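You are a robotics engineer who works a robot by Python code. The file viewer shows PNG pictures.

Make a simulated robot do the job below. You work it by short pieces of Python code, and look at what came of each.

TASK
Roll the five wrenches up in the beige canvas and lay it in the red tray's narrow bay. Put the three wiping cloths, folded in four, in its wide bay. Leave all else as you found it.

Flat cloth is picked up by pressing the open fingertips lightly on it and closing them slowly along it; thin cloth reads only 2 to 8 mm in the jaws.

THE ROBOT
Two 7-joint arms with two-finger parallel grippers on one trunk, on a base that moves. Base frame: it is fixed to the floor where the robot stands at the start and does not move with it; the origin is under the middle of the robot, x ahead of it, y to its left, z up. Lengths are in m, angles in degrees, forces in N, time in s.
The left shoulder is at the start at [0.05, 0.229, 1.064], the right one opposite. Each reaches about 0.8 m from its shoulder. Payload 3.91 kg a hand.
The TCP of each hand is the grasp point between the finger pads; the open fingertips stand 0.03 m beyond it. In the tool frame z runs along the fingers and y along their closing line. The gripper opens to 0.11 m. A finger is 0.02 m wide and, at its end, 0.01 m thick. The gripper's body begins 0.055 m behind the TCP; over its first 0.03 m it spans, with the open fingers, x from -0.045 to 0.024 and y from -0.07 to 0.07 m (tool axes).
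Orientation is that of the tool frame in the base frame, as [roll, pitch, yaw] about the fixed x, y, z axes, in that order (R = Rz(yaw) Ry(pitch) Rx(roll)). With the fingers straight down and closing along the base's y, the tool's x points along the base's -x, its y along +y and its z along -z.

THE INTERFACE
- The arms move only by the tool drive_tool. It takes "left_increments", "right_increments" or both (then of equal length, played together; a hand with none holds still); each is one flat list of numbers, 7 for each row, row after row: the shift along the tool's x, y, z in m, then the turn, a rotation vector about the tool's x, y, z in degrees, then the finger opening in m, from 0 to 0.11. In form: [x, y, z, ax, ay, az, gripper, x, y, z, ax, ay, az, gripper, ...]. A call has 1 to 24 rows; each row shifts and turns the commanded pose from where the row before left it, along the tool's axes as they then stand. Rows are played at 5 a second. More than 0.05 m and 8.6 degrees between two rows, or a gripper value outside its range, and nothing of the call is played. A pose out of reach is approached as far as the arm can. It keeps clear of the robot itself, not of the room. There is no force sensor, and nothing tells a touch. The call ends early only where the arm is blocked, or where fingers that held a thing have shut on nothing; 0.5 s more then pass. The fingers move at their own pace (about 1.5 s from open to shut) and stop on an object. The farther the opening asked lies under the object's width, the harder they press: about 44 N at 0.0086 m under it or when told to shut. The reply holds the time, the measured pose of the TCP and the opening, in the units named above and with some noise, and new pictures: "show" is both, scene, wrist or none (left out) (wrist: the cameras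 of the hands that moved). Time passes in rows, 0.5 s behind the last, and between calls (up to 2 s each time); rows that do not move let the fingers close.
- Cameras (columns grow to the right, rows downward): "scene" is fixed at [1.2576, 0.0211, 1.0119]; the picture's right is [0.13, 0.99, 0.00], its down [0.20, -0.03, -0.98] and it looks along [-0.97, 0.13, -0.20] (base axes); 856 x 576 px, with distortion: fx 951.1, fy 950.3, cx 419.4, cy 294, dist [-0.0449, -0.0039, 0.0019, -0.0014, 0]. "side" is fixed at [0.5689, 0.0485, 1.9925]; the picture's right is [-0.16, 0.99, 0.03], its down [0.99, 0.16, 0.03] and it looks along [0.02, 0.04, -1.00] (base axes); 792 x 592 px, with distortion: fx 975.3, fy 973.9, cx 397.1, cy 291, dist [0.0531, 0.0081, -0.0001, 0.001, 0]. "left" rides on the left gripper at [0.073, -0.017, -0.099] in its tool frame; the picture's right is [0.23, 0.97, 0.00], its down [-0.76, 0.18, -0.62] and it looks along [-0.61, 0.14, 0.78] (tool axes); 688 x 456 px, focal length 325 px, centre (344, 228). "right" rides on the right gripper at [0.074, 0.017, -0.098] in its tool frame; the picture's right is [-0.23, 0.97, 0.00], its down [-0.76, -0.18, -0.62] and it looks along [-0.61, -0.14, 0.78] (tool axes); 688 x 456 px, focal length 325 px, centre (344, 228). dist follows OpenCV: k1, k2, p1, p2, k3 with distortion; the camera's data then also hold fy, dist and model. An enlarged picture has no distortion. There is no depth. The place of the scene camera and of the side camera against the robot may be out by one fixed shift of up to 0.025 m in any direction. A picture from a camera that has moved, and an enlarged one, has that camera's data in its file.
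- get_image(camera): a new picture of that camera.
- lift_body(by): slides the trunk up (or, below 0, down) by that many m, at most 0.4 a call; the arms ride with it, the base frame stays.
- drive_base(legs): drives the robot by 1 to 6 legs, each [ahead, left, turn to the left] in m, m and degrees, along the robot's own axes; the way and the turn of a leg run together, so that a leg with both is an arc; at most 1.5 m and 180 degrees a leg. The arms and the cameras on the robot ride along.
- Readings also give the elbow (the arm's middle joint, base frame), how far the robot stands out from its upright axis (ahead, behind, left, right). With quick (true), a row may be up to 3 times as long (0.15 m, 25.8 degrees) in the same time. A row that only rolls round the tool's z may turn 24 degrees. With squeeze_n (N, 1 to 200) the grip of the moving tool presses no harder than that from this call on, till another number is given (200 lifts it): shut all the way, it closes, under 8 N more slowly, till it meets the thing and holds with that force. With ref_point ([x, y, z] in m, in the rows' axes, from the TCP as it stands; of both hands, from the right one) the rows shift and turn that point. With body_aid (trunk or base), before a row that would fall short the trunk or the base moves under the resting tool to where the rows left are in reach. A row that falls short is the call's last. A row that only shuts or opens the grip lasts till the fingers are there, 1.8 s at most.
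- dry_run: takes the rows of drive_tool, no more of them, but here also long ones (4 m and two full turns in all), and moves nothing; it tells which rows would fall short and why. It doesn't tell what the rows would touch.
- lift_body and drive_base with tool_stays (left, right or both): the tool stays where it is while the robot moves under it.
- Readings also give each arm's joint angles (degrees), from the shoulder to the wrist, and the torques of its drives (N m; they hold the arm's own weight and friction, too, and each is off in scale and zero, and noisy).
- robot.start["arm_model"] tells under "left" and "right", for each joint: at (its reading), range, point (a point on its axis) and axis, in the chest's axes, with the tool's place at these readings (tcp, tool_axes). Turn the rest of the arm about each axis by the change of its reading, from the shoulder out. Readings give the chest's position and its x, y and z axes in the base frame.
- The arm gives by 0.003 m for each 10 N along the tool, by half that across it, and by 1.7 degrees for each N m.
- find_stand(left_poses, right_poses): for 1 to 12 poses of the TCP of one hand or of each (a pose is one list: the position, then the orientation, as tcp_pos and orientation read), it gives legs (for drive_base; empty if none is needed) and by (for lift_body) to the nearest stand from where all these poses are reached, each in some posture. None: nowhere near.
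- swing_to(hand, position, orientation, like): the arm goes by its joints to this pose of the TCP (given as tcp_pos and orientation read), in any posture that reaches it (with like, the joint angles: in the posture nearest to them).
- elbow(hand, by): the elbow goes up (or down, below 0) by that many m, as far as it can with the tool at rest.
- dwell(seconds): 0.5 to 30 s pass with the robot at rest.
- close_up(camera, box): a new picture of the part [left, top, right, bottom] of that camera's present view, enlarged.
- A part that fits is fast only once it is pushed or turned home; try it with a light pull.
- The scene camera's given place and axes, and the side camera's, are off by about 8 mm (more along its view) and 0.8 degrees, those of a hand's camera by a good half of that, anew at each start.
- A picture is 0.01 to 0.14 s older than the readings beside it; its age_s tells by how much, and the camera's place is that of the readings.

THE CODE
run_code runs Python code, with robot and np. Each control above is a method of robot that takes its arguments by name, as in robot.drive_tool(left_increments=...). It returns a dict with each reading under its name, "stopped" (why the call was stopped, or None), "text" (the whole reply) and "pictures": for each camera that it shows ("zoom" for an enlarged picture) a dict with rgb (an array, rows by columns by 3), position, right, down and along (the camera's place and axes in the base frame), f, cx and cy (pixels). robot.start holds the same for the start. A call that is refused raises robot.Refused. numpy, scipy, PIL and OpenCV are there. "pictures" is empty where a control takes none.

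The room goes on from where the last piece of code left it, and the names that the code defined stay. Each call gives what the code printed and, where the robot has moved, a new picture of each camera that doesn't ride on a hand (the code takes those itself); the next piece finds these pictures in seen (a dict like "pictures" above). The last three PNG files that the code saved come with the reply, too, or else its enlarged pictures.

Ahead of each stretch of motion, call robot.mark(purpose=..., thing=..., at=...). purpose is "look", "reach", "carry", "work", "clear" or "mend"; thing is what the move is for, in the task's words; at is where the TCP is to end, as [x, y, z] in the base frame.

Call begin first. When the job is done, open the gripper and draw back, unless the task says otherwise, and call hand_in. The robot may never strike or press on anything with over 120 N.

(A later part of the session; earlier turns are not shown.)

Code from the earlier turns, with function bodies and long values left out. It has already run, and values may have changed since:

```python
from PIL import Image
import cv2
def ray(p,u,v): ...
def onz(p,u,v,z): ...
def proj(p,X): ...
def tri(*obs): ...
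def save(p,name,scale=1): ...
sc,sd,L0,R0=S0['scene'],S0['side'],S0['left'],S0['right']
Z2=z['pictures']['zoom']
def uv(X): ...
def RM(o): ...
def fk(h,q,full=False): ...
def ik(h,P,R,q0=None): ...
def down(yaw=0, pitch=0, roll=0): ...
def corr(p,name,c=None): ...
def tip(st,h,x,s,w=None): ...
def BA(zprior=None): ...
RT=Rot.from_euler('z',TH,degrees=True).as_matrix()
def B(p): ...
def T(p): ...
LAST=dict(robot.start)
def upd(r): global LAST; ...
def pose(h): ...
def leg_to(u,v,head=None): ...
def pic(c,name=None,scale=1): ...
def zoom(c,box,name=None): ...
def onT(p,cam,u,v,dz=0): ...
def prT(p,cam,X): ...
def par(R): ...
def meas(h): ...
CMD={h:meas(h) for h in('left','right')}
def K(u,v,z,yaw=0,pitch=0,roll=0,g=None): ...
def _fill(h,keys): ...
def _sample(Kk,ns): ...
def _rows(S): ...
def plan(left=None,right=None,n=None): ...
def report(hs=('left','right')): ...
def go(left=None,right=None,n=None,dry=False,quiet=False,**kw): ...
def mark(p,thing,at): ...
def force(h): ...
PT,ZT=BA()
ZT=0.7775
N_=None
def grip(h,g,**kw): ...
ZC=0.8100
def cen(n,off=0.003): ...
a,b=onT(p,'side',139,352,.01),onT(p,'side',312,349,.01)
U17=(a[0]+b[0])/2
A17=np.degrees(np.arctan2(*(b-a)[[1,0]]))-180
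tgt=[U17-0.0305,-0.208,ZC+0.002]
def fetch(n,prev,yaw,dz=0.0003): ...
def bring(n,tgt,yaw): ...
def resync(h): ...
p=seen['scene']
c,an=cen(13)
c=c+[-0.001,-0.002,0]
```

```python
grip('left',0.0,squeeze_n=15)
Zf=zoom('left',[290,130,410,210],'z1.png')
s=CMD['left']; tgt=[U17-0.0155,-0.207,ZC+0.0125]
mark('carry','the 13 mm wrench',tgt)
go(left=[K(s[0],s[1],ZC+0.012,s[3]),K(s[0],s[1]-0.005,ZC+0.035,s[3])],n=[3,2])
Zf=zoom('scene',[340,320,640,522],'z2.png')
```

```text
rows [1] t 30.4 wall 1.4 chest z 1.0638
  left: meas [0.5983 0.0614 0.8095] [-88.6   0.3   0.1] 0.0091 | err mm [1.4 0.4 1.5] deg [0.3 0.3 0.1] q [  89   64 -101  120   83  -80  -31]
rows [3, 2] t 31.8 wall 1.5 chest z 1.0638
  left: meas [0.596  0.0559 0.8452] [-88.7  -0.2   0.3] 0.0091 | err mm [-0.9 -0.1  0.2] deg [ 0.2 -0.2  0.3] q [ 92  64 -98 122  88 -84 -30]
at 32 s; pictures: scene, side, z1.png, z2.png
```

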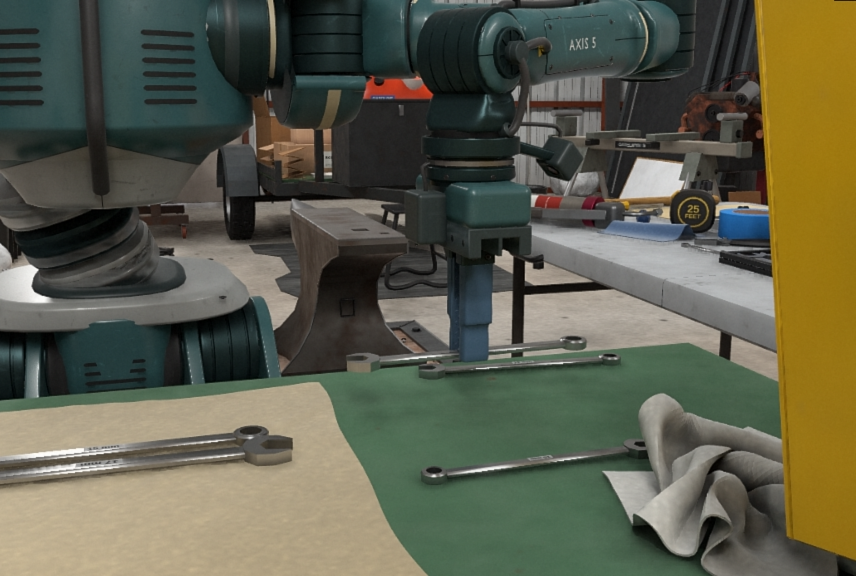

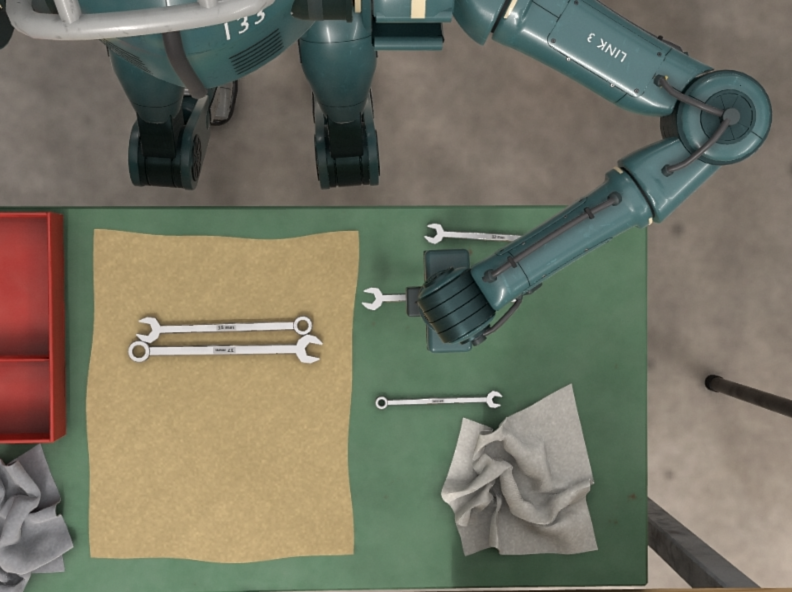

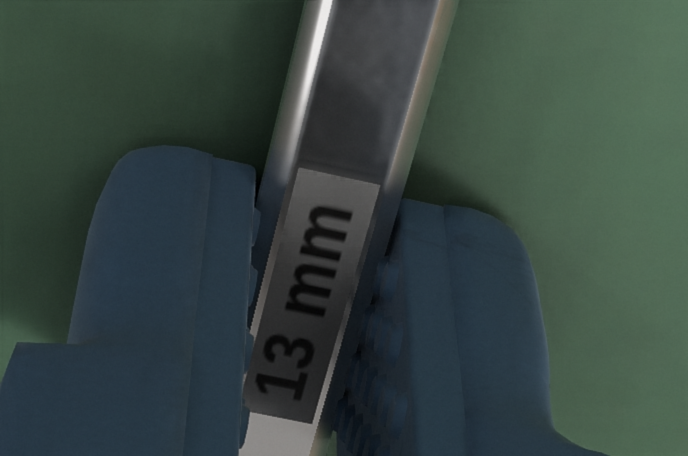

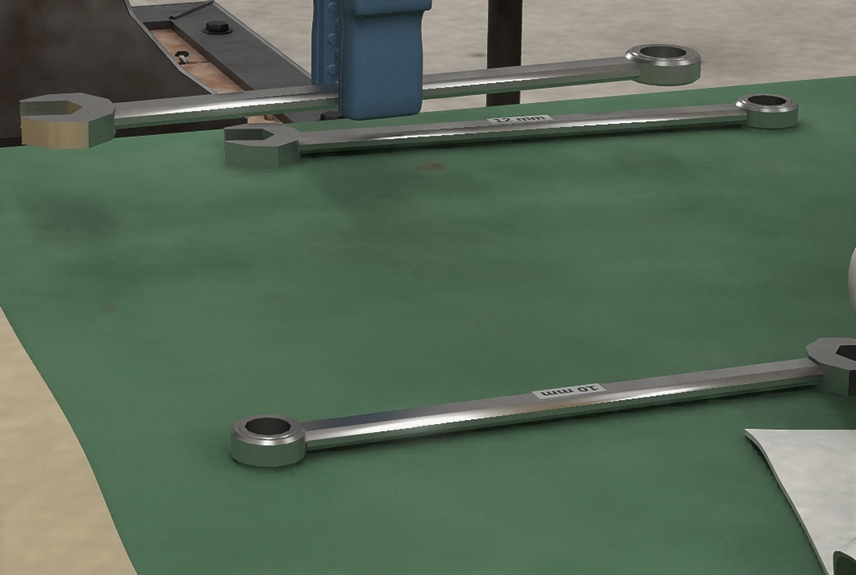

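```python
tgt=[0.6345,-0.207,ZC+0.0115]
mark('carry','the 13 mm wrench',tgt)
go(left=[K(tgt[0],tgt[1]+0.008,ZC+0.042,A17),K(*tgt,A17)],n=[9,4])
Zf=zoom('scene',[0,380,320,520],'z1.png'); L4=pic('left','z2.png')
```

```text
rows [9, 4] t 34.8 wall 3.6 chest z 1.0644
  left: meas [ 0.6345 -0.2071  0.8217] [-89.6   0.1   0.1] 0.0091 | err mm [-0.  -0.1  0.2] deg [-0.1  0.1  0.1] q [ 89  14 -98  96  88 -82  -8]
at 35 s; pictures: scene, side, z1.png, z2.png
```

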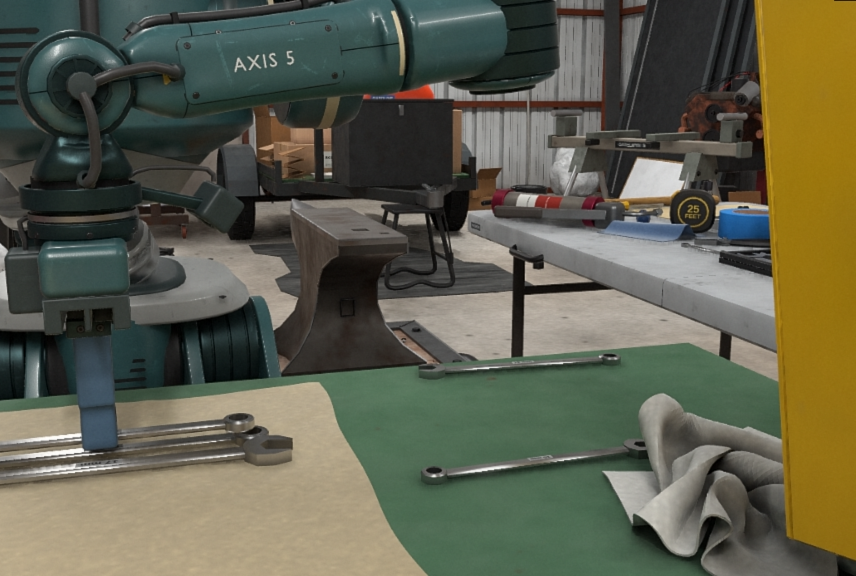

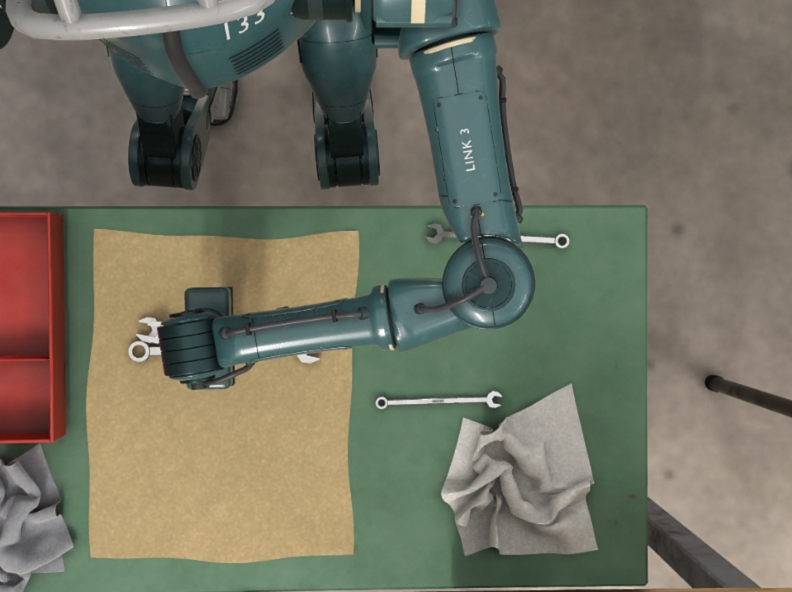

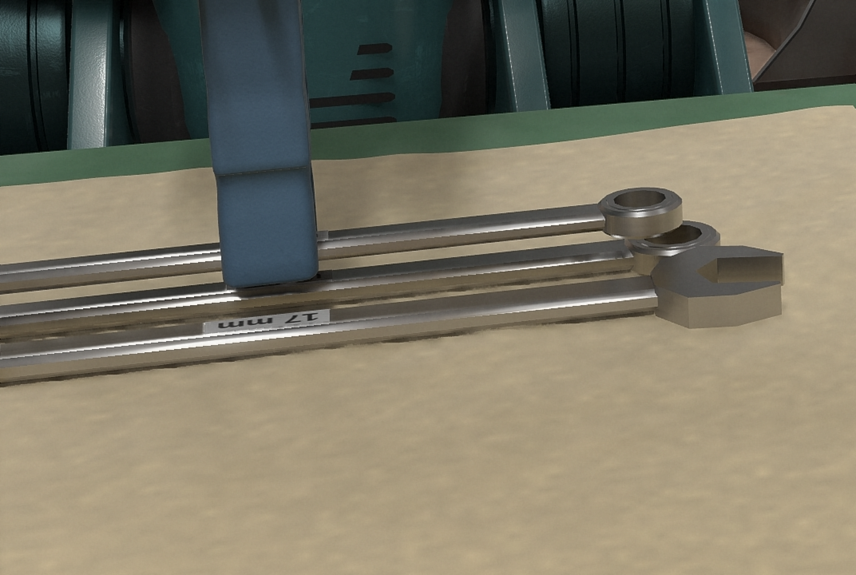

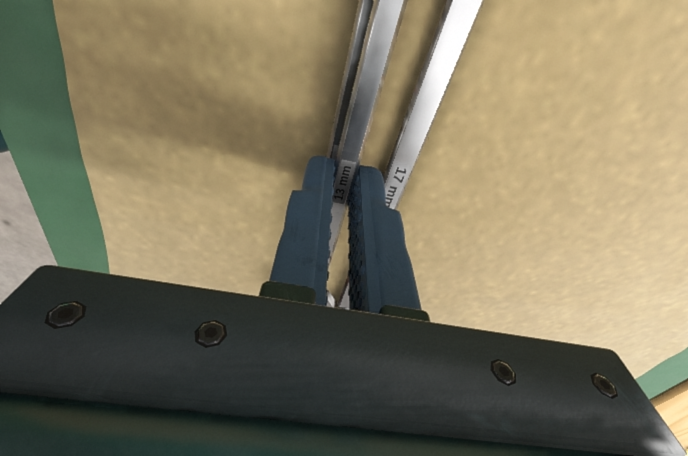

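```python
def fetch(n,prev,yaw,dz=-0.0015,sink=0.0):
    mark('clear',f'the {prev} mm wrench',CMD['left'][:3]+[0,0,0.035])
    s=CMD['left'].copy()
    go(left=[K(N_,N_,s[2]-sink,s[3]),K(N_,N_,N_,s[3],g=0.017)],n=[1,2],quiet=True)
    c,an=cen(n); s=CMD['left']
    mark('reach',f'the {n} mm wrench',[c[0],c[1],ZC+dz])
    go(left=[K(s[0],s[1]+0.003,ZC+0.05,s[3],g=0.018),K(c[0],c[1]-0.005,ZC+0.04,yaw,g=0.03),K(c[0],c[1],ZC+dz,yaw,g=0.024)],n=[3,7,4])
def bring(n,tgt,yaw):
    s=CMD['left']
    mark('carry',f'the {n} mm wrench',tgt)
    go(left=[K(s[0],s[1],ZC+0.012,s[3]),K(s[0],s[1]-0.02,ZC+0.04,s[3]),K(tgt[0],tgt[1]+0.008,ZC+0.05,yaw),K(*tgt,yaw)],n=[3,2,9,4])
fetch(12,13,cen(12)[1],sink=0.0015)
L4=pic('left','z2.png'); Zf=zoom('side',[100,280,360,400],'z1.png')
```

```text
rows [3, 10, 4] t 39.6 wall 2.5 chest z 1.0643
  left: meas [0.523  0.1288 0.8098] [-93.8  -0.1  -0.2] 0.0231 | err mm [ 0.2 -0.   1.3] deg [-0.1 -0.1 -0.2] q [  86   85 -101  132   80  -80  -46]
at 40 s; pictures: scene, side, z2.png, z1.png
```

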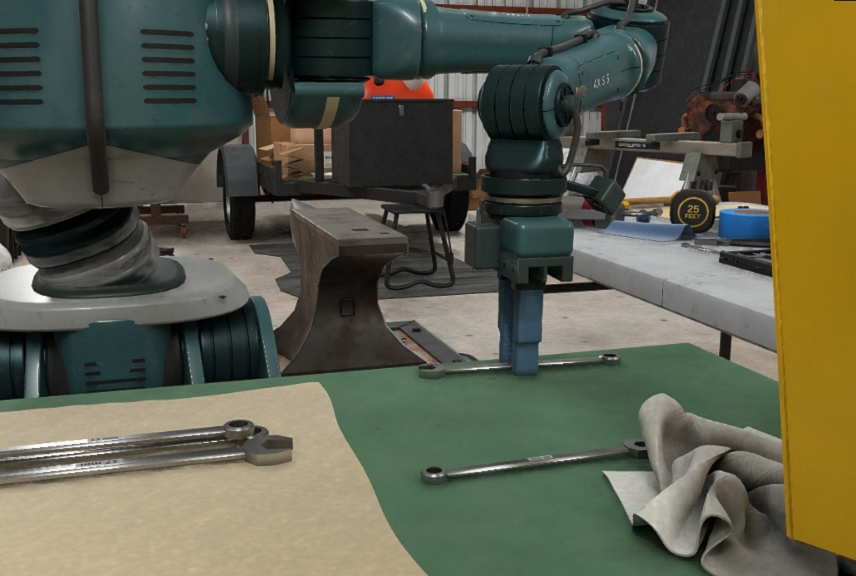

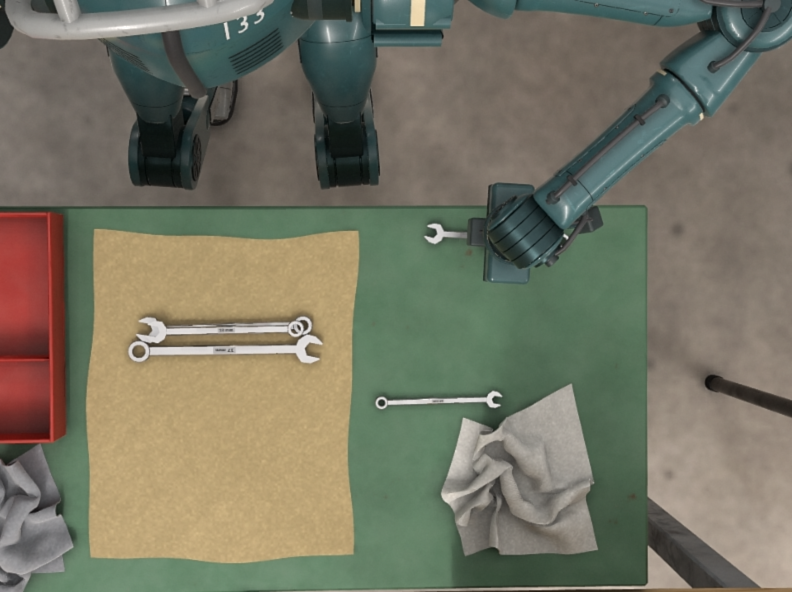

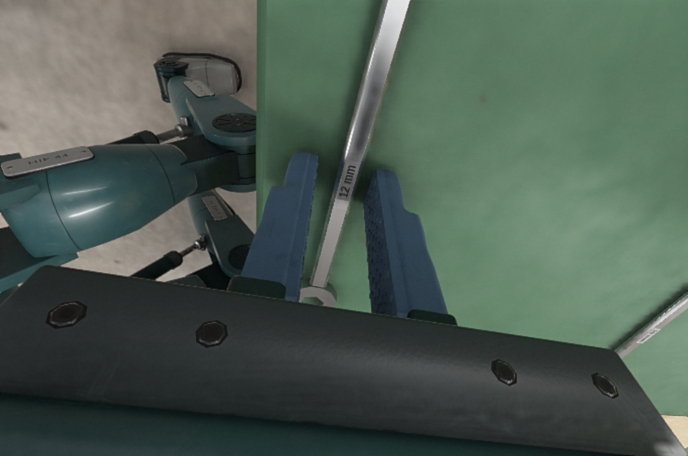

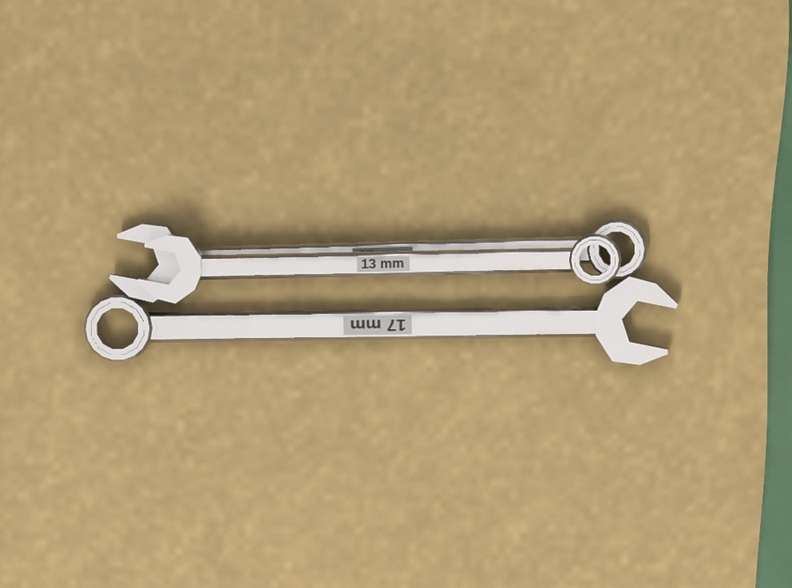

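```python
grip('left',0.0,squeeze_n=15)
assert 0.006<LAST['left_gripper_width']<0.012
bring(12,[0.6595,-0.206,ZC+0.0115],A17)
Zf=zoom('scene',[0,380,320,520],'z1.png'); L4=pic('left','z2.png')
```

```text
rows [1] t 41.2 wall 1.3 chest z 1.0642
  left: meas [0.5228 0.1289 0.8096] [-93.7   0.3   0.1] 0.0084 | err mm [-0.1  0.1  1.1] deg [-0.   0.3  0.1] q [  86   85 -101  133   80  -79  -45]
rows [3, 2, 9, 4] t 45.3 wall 5.2 chest z 1.0623
  left: meas [ 0.6597 -0.2059  0.8219] [-89.6  -0.2   0.2] 0.0084 | err mm [0.2 0.1 0.4] deg [-0.1 -0.2  0.2] q [ 89  13 -98  90  89 -82 -12]
at 45 s; pictures: scene, side, z1.png, z2.png
```

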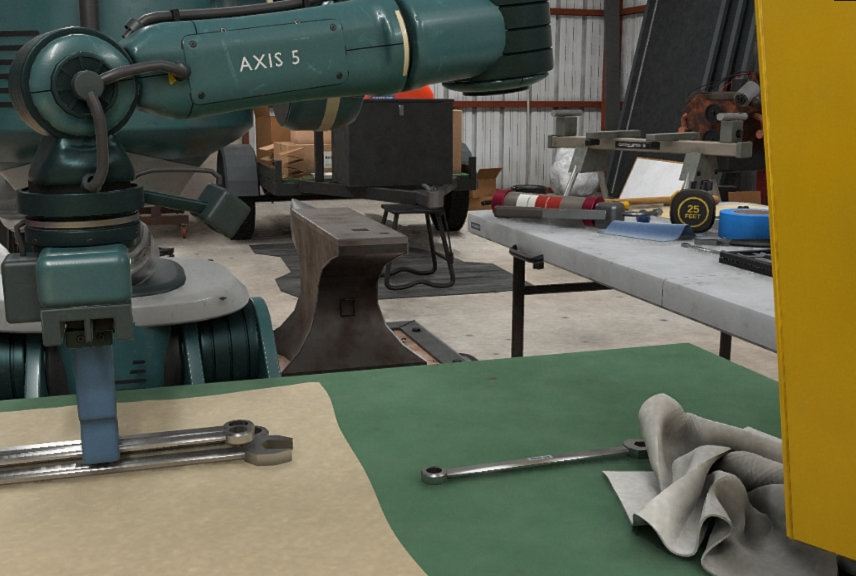

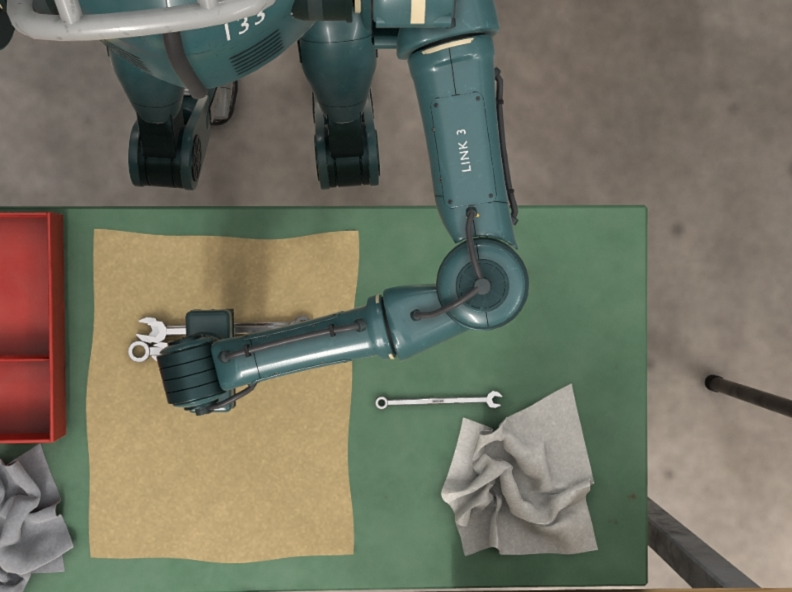

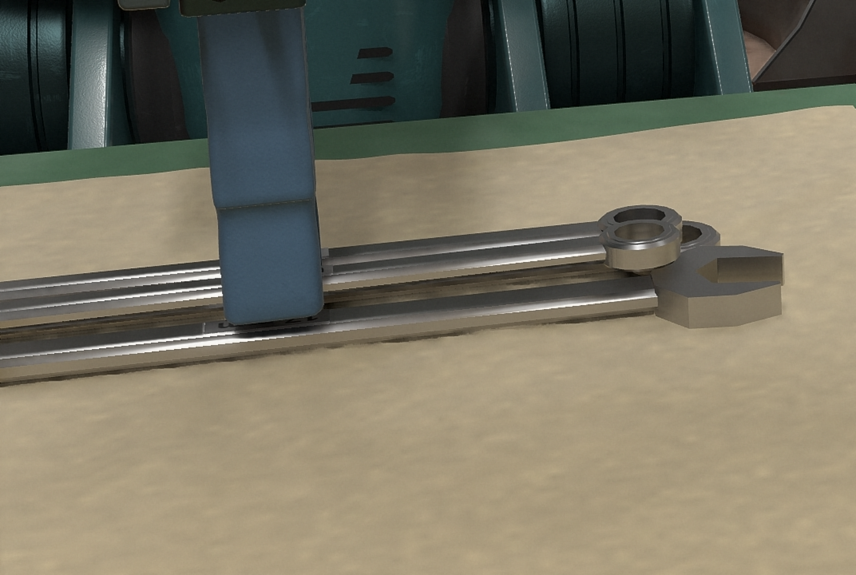

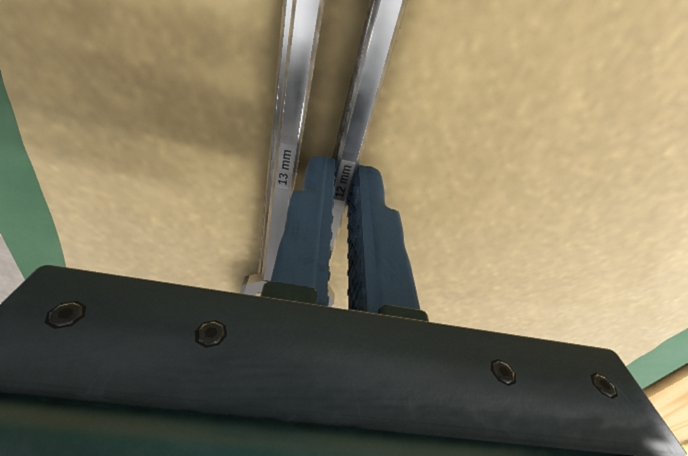

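```python
def fetch(n,prev,yaw,dz=-0.0015,sink=0.0,op=0.017):
    mark('clear',f'the {prev} mm wrench',CMD['left'][:3]+[0,0,0.035])
    s=CMD['left'].copy()
    go(left=[K(N_,N_,s[2]-sink,s[3]),K(N_,N_,N_,s[3],g=op)],n=[1,2],quiet=True)
    c,an=cen(n); s=CMD['left']
    mark('reach',f'the {n} mm wrench',[c[0],c[1],ZC+dz])
    go(left=[K(s[0],s[1]+0.003,ZC+0.05,s[3],g=op),K(c[0],c[1]-0.005,ZC+0.04,yaw,g=0.028),K(c[0],c[1],ZC+dz,yaw,g=0.022)],n=[3,7,4])
fetch(10,12,cen(10)[1]-180,sink=0.0015,op=0.0135)
L4=pic('left','z2.png'); Zf=zoom('side',[100,280,360,400],'z1.png')
```

```text
rows [3, 8, 4] t 49.6 wall 2.5 chest z 1.0633
  left: meas [0.7259 0.0603 0.8095] [-88.9  -0.1  -0.2] 0.0224 | err mm [-0.5  0.1  1. ] deg [ 0.1 -0.1 -0.2] q [ 88  47 -98  88  89 -80 -47]
at 50 s; pictures: scene, side, z2.png, z1.png
```

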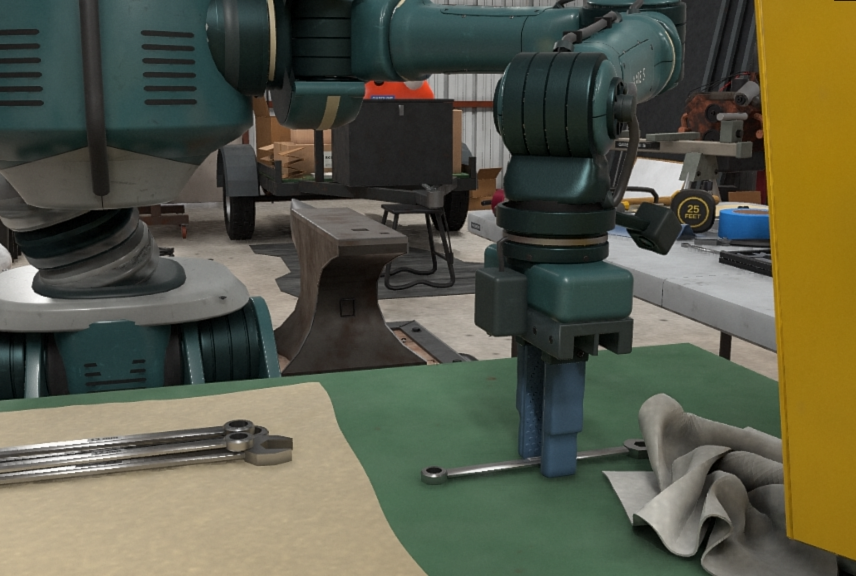

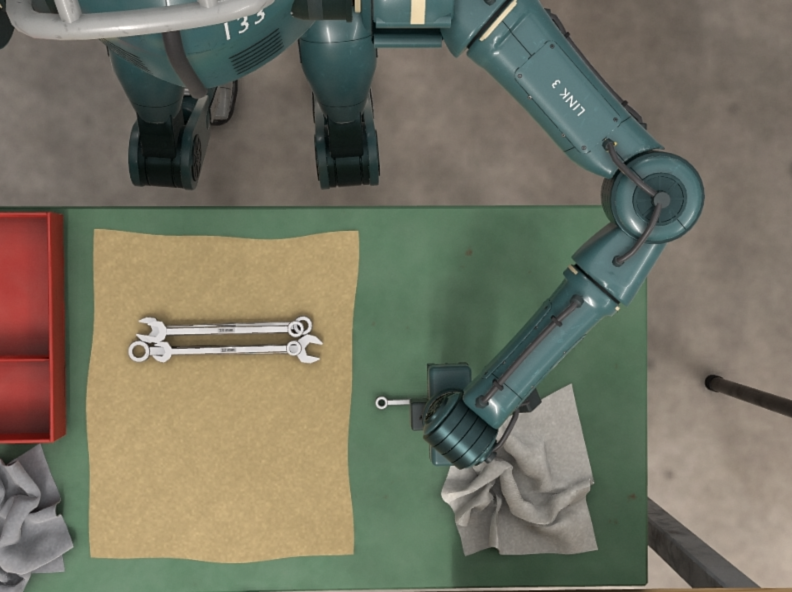

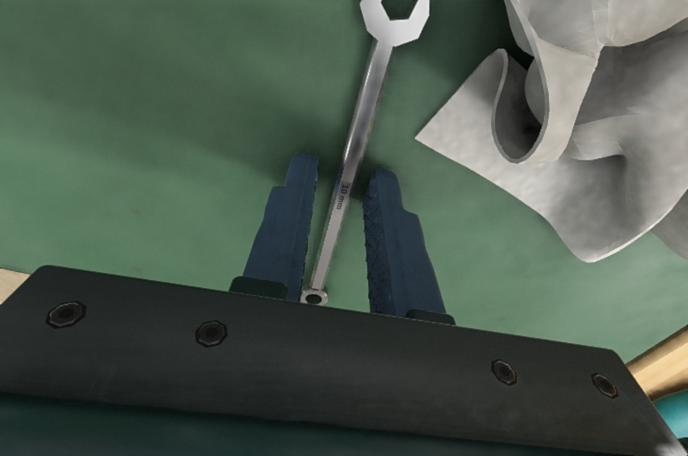

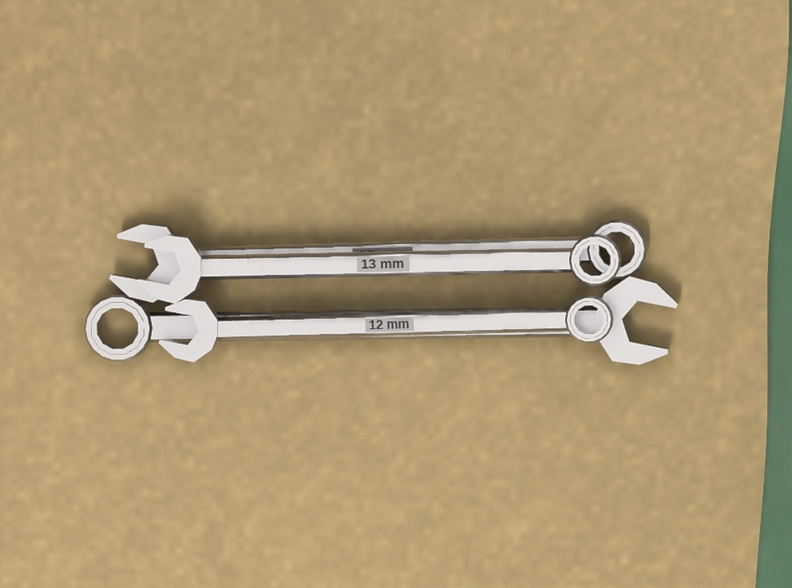

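```python
grip('left',0.0,squeeze_n=15)
assert 0.004<LAST['left_gripper_width']<0.012
bring(10,[0.647,-0.199,ZC+0.0205],A17)
Zf=zoom('scene',[0,380,320,520],'z1.png'); L4=pic('left','z2.png')
```

```text
rows [1] t 50.9 wall 1.0 chest z 1.0633
  left: meas [0.7262 0.0605 0.8094] [-89.  -0.   0.] 0.007 | err mm [-0.1  0.2  0.9] deg [-0. -0.  0.] q [ 88  47 -98  89  89 -80 -47]
rows [3, 2, 9, 4] t 55.0 wall 4.4 chest z 1.0574
  left: meas [ 0.647  -0.199   0.8305] [-89.4  -0.1  -0.1] 0.007 | err mm [ 0.  0. -0.] deg [ 0.1 -0.1 -0.1] q [ 90  15 -97  94  90 -83 -10]
at 55 s; pictures: scene, side, z1.png, z2.png
```

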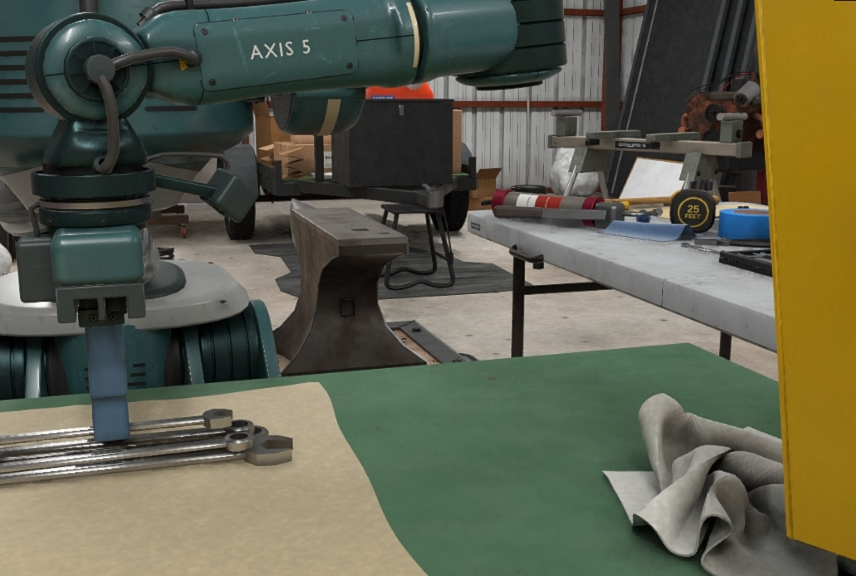

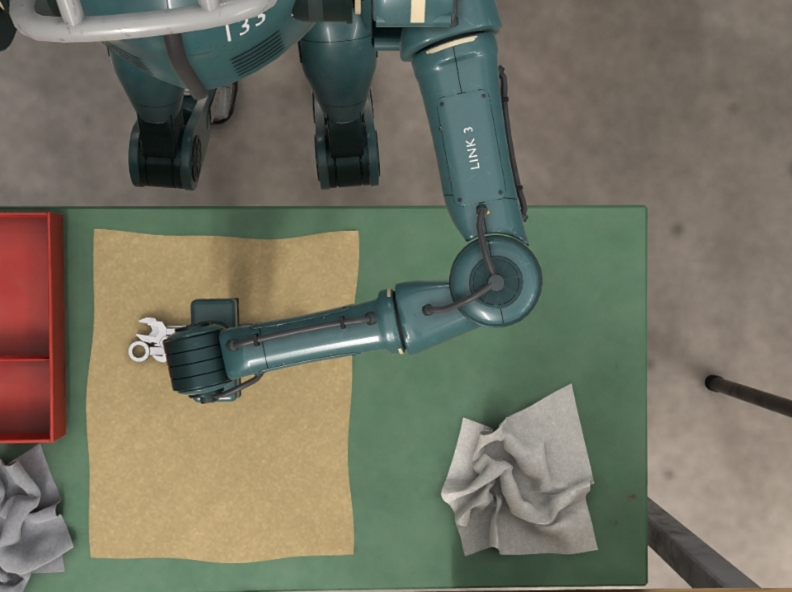

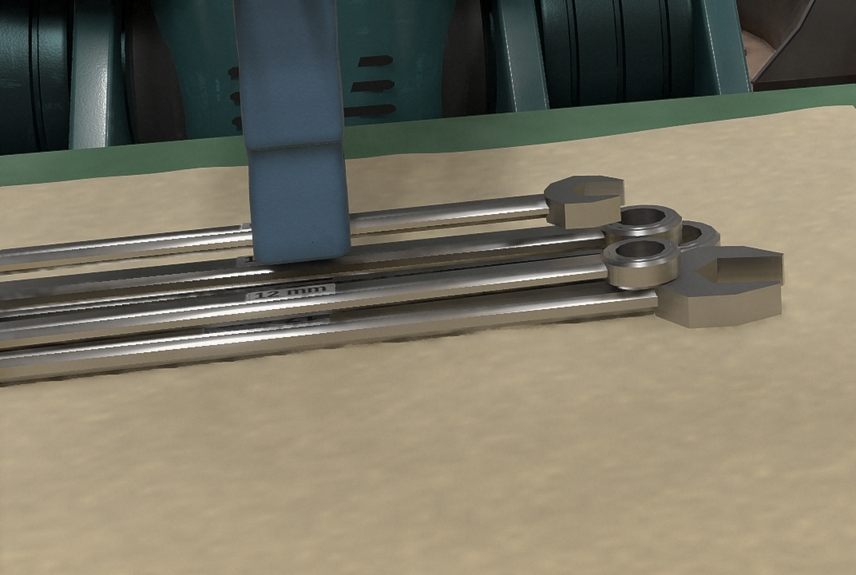

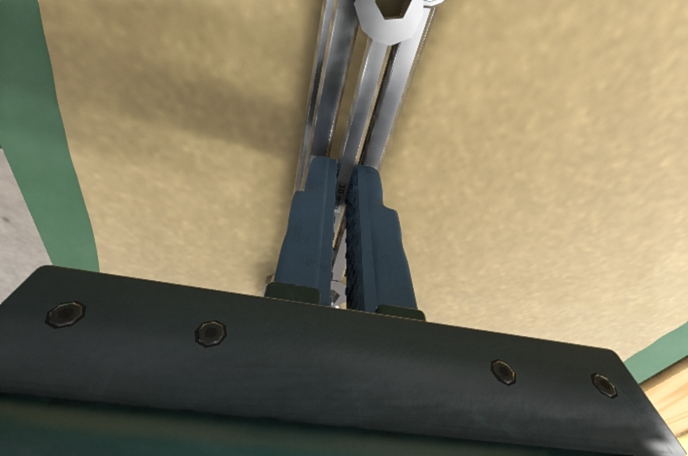

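```python
Z0=0.780
def KT(u,v,h,yaw=0,pitch=0,roll=0,g=None):
    P=np.array([u,v,Z0+h])-0.03*down(yaw,pitch,roll)[:,2]; return [*P,yaw,pitch,roll,g]
def tipnow(h):
    m=meas(h); return m[:3]+0.03*down(*m[3:6])[:,2]-[0,0,Z0]
def ortho(p,cam,u0,u1,v0,v1,h=0.0,res=0.0005):
    # top view in table axes: columns = v, rows = u
    q=corr(p,cam); U,V=np.meshgrid(np.arange(u0,u1,res),np.arange(v0,v1,res),indexing='ij')
    X=np.stack([U,V,np.full_like(U,ZT+h)],-1).reshape(-1,3)@RT.T-q['position']
    x=X@q['right']/(X@q['along']); y=X@q['down']/(X@q['along'])
    if 'dist' in q and q['dist'] is not None:
        k1,k2,p1,p2,k3=q['dist']; r2=x*x+y*y; s=1+k1*r2+k2*r2*r2
        x,y=x*s+2*p1*x*y+p2*(r2+2*x*x), y*s+p1*(r2+2*y*y)+2*p2*x*y
    mx=(q['cx']+q['f']*x).reshape(U.shape).astype(np.float32); my=(q['cy']+q.get('fy',q['f'])*y).reshape(U.shape).astype(np.float32)
    mx[(X@q['along']).reshape(U.shape)<0]=-10
    return cv2.remap(np.ascontiguousarray(p['rgb']),mx,my,cv2.INTER_CUBIC)
def topview(name,u0,u1,v0,v1,h=0.0,res=0.0005,p=None,cam='side',marks=()):
    if p is None:
        cs=np.array([prT(sd,'side',[u,v,ZT+h]) for u in(u0,u1) for v in(v0,v1)])
        box=[max(0,cs[:,0].min()-4),max(0,cs[:,1].min()-4),min(792,cs[:,0].max()+4),min(592,cs[:,1].max()+4)]
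        p=zoom('side',box)
    im=ortho(p,cam,u0,u1,v0,v1,h,res).copy(); ov=im.copy()
    for u in np.arange(np.ceil(u0/.05)*.05,u1,.05):
        y=int(round((u-u0)/res)); cv2.line(ov,(0,y),(im.shape[1],y),(255,255,0),1); cv2.putText(im,f'{u:.2f}',(2,y-2),0,0.42,(255,255,0),1)
    for v in np.arange(np.ceil(v0/.05)*.05,v1,.05):
        x=int(round((v-v0)/res)); cv2.line(ov,(x,0),(x,im.shape[0]),(255,255,0),1); cv2.putText(im,f'{v:.2f}',(x+2,12),0,0.42,(255,255,0),1)
    im=cv2.addWeighted(im,0.78,ov,0.22,0)
    for m in marks: cv2.circle(im,(int((m[1]-v0)/res),int((m[0]-u0)/res)),4,(255,0,255),1)
    Image.fromarray(im).save(name); return p
im=ortho(Z2,'side',0.48,0.96,-0.40,0.0).astype(int); mk=(im[...,0]>im[...,1])&(im[...,1]>im[...,2]+20)&(im[...,1]>110)
for v in(-0.105,-0.296,-0.2):
    col=np.where(mk[:,int((v+0.4)/0.0005)])[0]; print(v,0.48+col.min()*0.0005,0.48+col.max()*0.0005)
s=CMD['left'].copy()
mark('clear','the 10 mm wrench',s[:3]+[0,0,0.03])
go(left=[K(N_,N_,s[2]-0.002,s[3]),K(N_,N_,N_,s[3],g=0.015)],n=[1,2],quiet=True)
UE=0.5205
Lk=[K(s[0],s[1]+0.004,ZC+0.06,-90,g=0.02),KT(UE+0.03,-0.105,0.06,-90,g=0.03),KT(UE+0.02,-0.105,0.02,-90,g=0.03)]
Rk=[K(0.625,-0.55,1.10,-12,g=0.09),KT(UE+0.025,-0.305,0.09,-88,g=0.03),KT(UE+0.02,-0.296,0.02,-90,g=0.03)]
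go(Lk,Rk,n=[3,10,4],dry=True)
```

```text
-0.105 0.5205 0.919
-0.296 0.5185 0.9175
-0.2 0.5215 0.9265
[3, 11, 4] every row is in reach
at 56 s; pictures: scene, side
```

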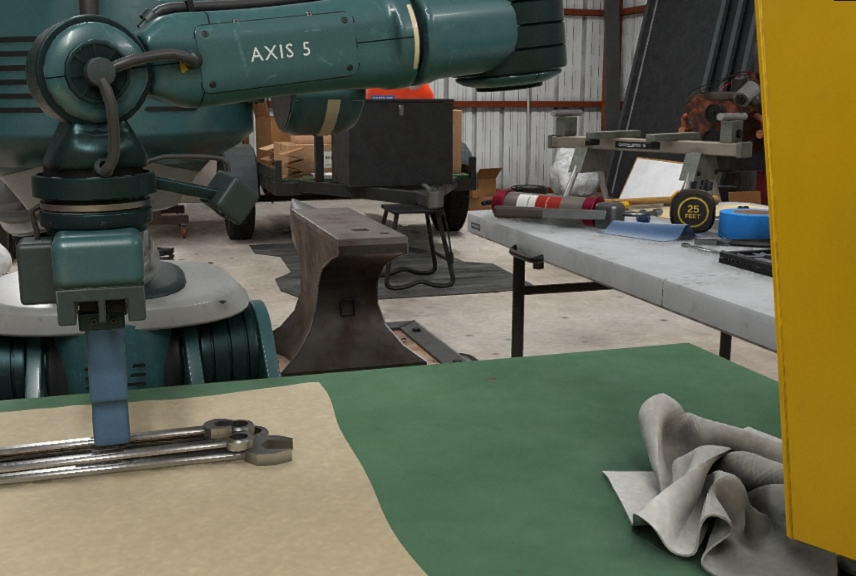

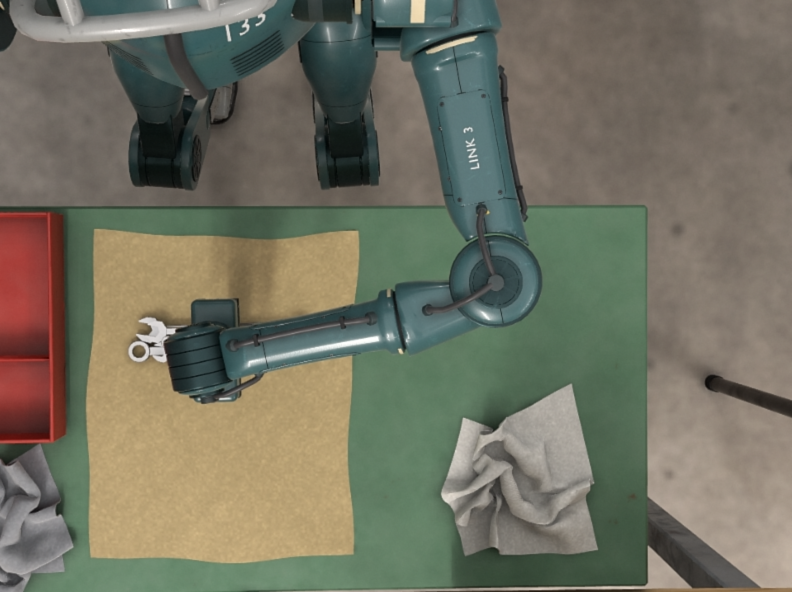

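```python
Rk[-1][0]-=0.002
mark('reach',"the beige canvas's near edge",Lk[-1])
go(Lk,Rk,n=[3,10,4])
L5=pic('left','z1.png'); R5=pic('right','z2.png')
for h,p in(('left',L5),('right',R5)):
    im=ortho(p,h,0.48,0.70,-0.40,0.0,0.001); Image.fromarray(im).save(h+'.png')
Image.fromarray(np.vstack([np.array(Image.open('left.png')),np.array(Image.open('right.png'))])).save('z3.png')
for h,p,v in(('left',L5,-0.075),('right',R5,-0.266)):
    im=ortho(p,h,0.48,0.70,-0.40,0.0,0.001).astype(int); mk=(im[...,0]>im[...,1])&(im[...,1]>im[...,2]+10)
    im0=ortho(Z2,'side',0.48,0.70,-0.40,0.0).astype(int); mk0=(im0[...,0]>im0[...,1])&(im0[...,1]>im0[...,2]+20)
    j=int((v+0.4)/0.0005); print(h,0.48+(30+np.argmax(mk[30:,j]))*0.0005,0.48+(30+np.argmax(mk0[30:,j]))*0.0005)
```

```text
rows [3, 11, 4] t 59.7 wall 2.9 chest z 1.0642
  left: meas [ 0.5406 -0.1052  0.8306] [-89.9  -0.3  -0.3] 0.0304 | err mm [ 0.1 -0.2  0.6] deg [ 0.1 -0.3 -0.3] q [  90   36 -100  127   85  -82    2]
  right: meas [ 0.5376 -0.2966  0.8292] [-90.2  -0.1  -0.2] 0.0304 | err mm [-0.9 -0.6 -0.8] deg [-0.2 -0.1 -0.2] q [ 119   24 -130  128  -82   54    2]
left 0.514 0.516
right 0.5195 0.52
at 60 s; pictures: scene, side, left.png, right.png, z3.png
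```

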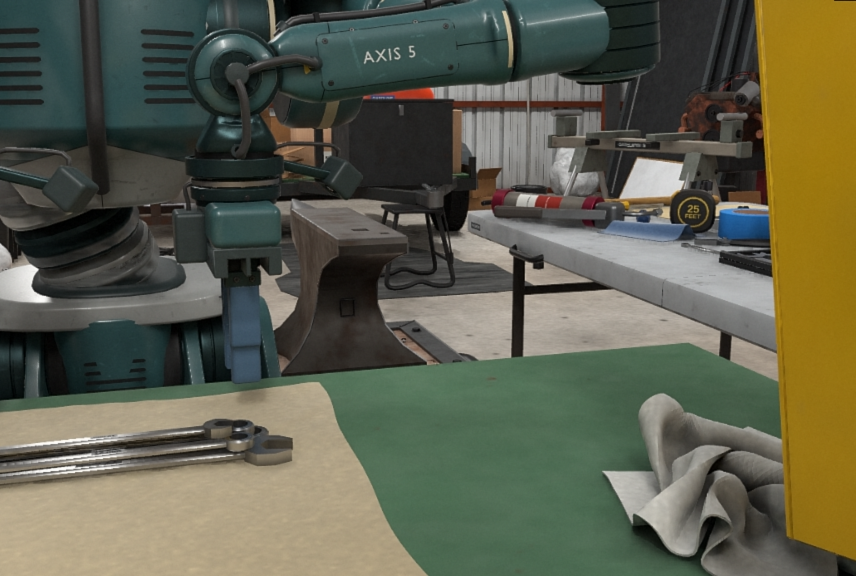

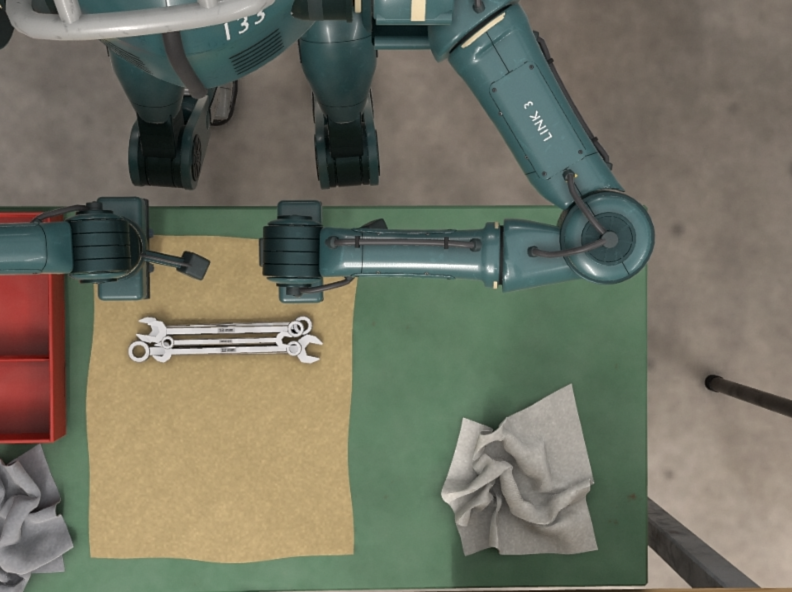

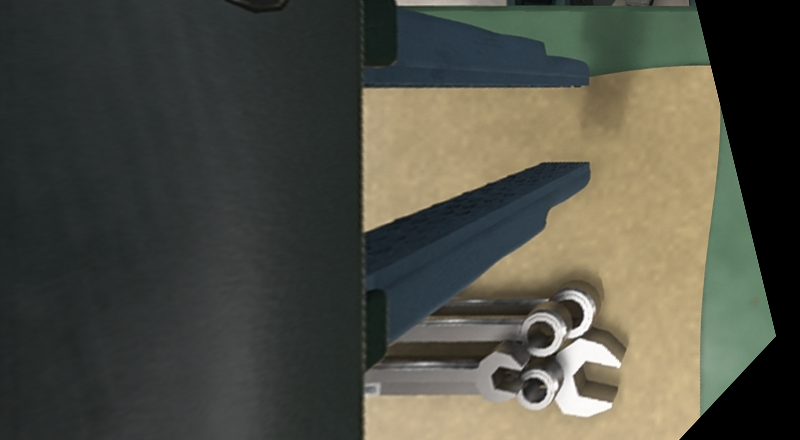

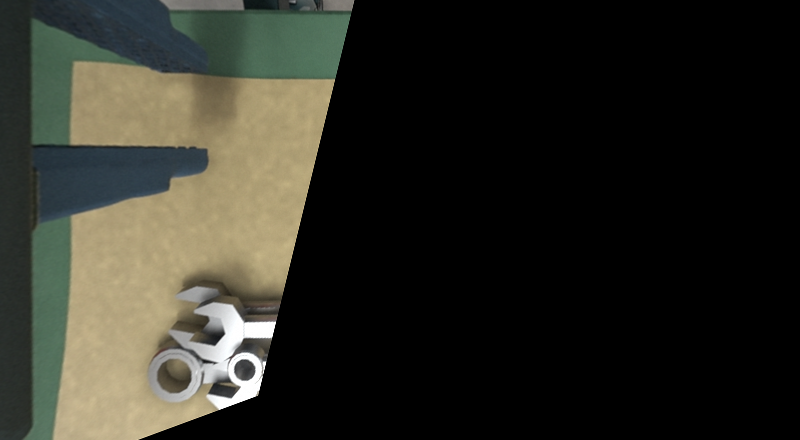

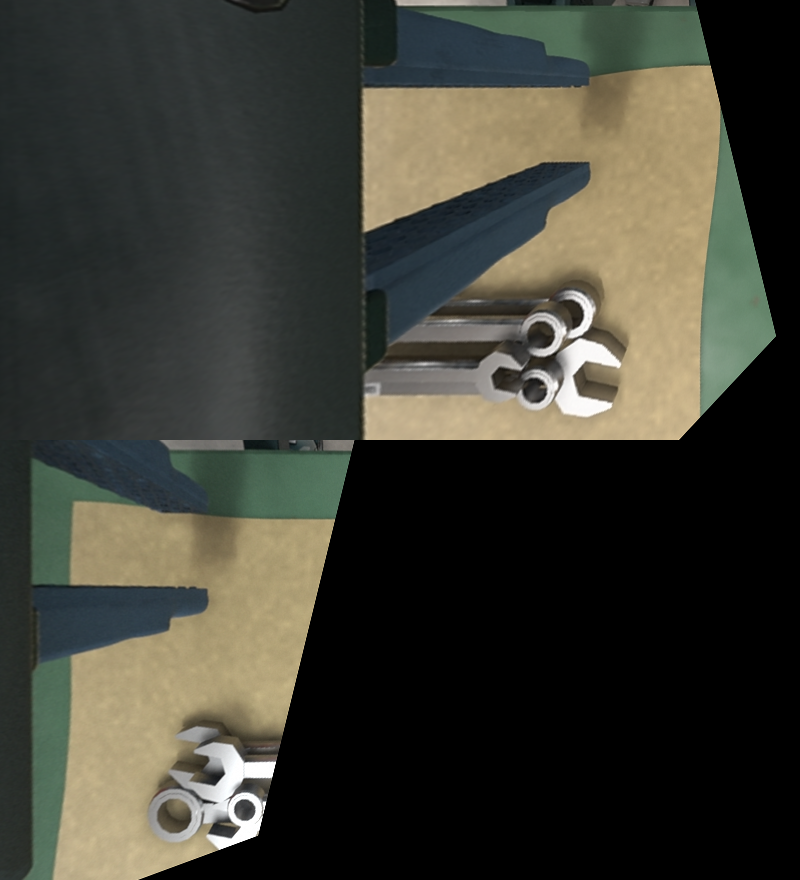

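```python
mark('reach',"the beige canvas's near edge",KT(UE+0.02,-0.105,-0.001))
go([KT(UE+0.0195,-0.105,-0.001,-90,g=0.03)],[KT(UE+0.0185,-0.296,-0.001,-90,g=0.03)],n=[3])
L5=zoom('left',[230,90,470,250],'z1.png'); R5=zoom('right',[220,90,460,250],'z2.png')
```

```text
rows [3] t 60.7 wall 5.4 chest z 1.0645
  left: meas [ 0.5404 -0.1055  0.8107] [-89.8  -0.1  -0.3] 0.0304 | err mm [ 0.4 -0.5  1.7] deg [ 0.2 -0.1 -0.3] q [  88   35 -102  126   81  -80    2]
  right: meas [ 0.5383 -0.2964  0.8089] [-90.1  -0.2  -0.2] 0.0304 | err mm [-0.7 -0.4 -0.1] deg [-0.1 -0.2 -0.2] q [ 114   24 -129  127  -87   55    4]
at 61 s; pictures: scene, side, z1.png, z2.png
```

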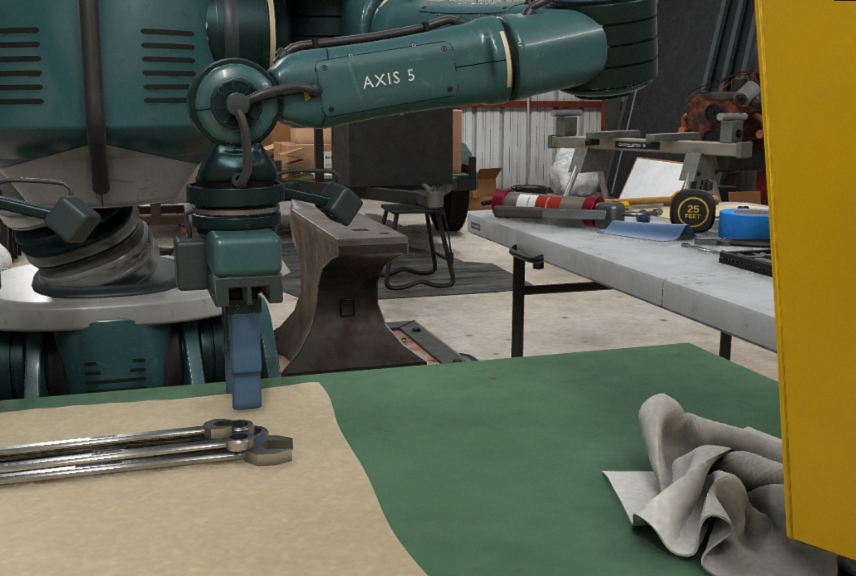

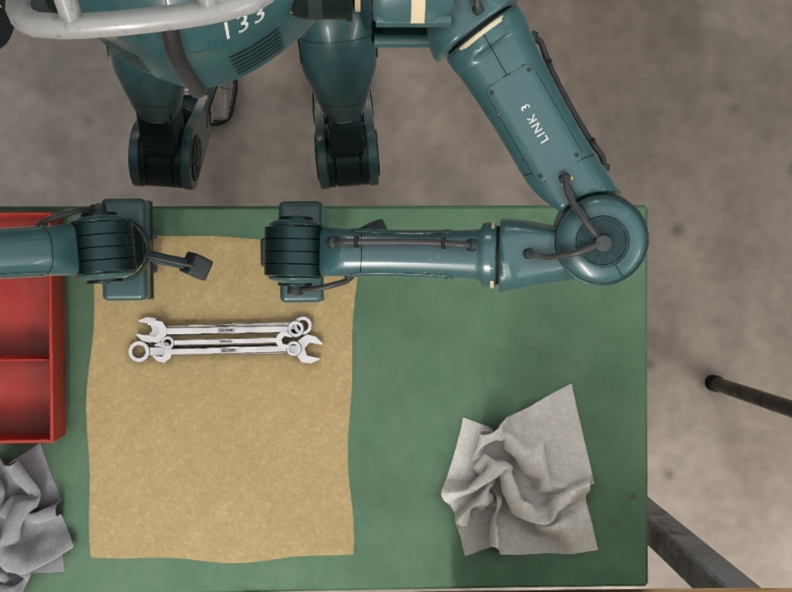

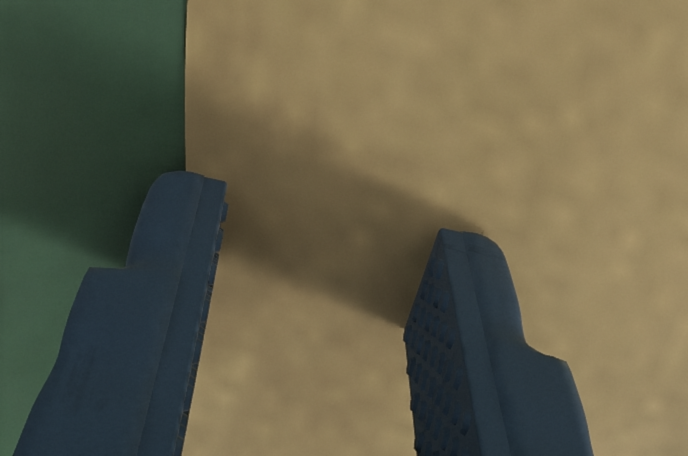

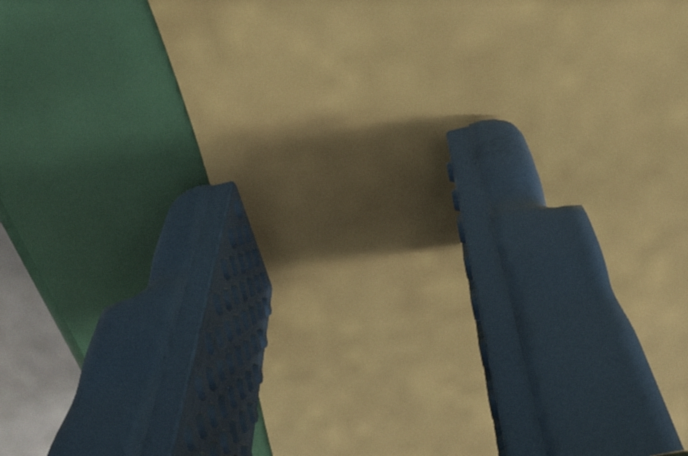

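```python
mark('work',"the beige canvas's near edge",KT(UE+0.033,-0.105,-0.001))
go([KT(UE+0.0195,-0.105,-0.001,-90,g=0.03),KT(UE+0.033,-0.105,-0.001,-90,g=0.0)],[KT(UE+0.0195,-0.296,-0.0025,-90,g=0.03),KT(UE+0.033,-0.296,-0.0025,-90,g=0.0)],n=[1,6],squeeze_n=20)
L5=zoom('left',[200,60,500,260],'z1.png'); R5=zoom('right',[190,60,490,260],'z2.png'); Zf=zoom('scene',[100,330,340,490],'z3.png')
```

```text
rows [1, 6] t 62.5 wall 15.5 chest z 1.0643
  left: meas [ 0.5534 -0.1056  0.8108] [-90.1   0.1  -0.2] 0.0018 | err mm [-0.1 -0.6  1.8] deg [-0.1  0.1 -0.2] q [  88   35 -101  124   82  -80    0]
  right: meas [ 0.5527 -0.2962  0.8089] [-89.9  -0.    0.1] 0.0053 | err mm [-0.8 -0.2  1.4] deg [ 0.1 -0.   0.1] q [ 114   25 -129  124  -86   55    1]
at 63 s; pictures: scene, side, z1.png, z2.png, z3.png
```

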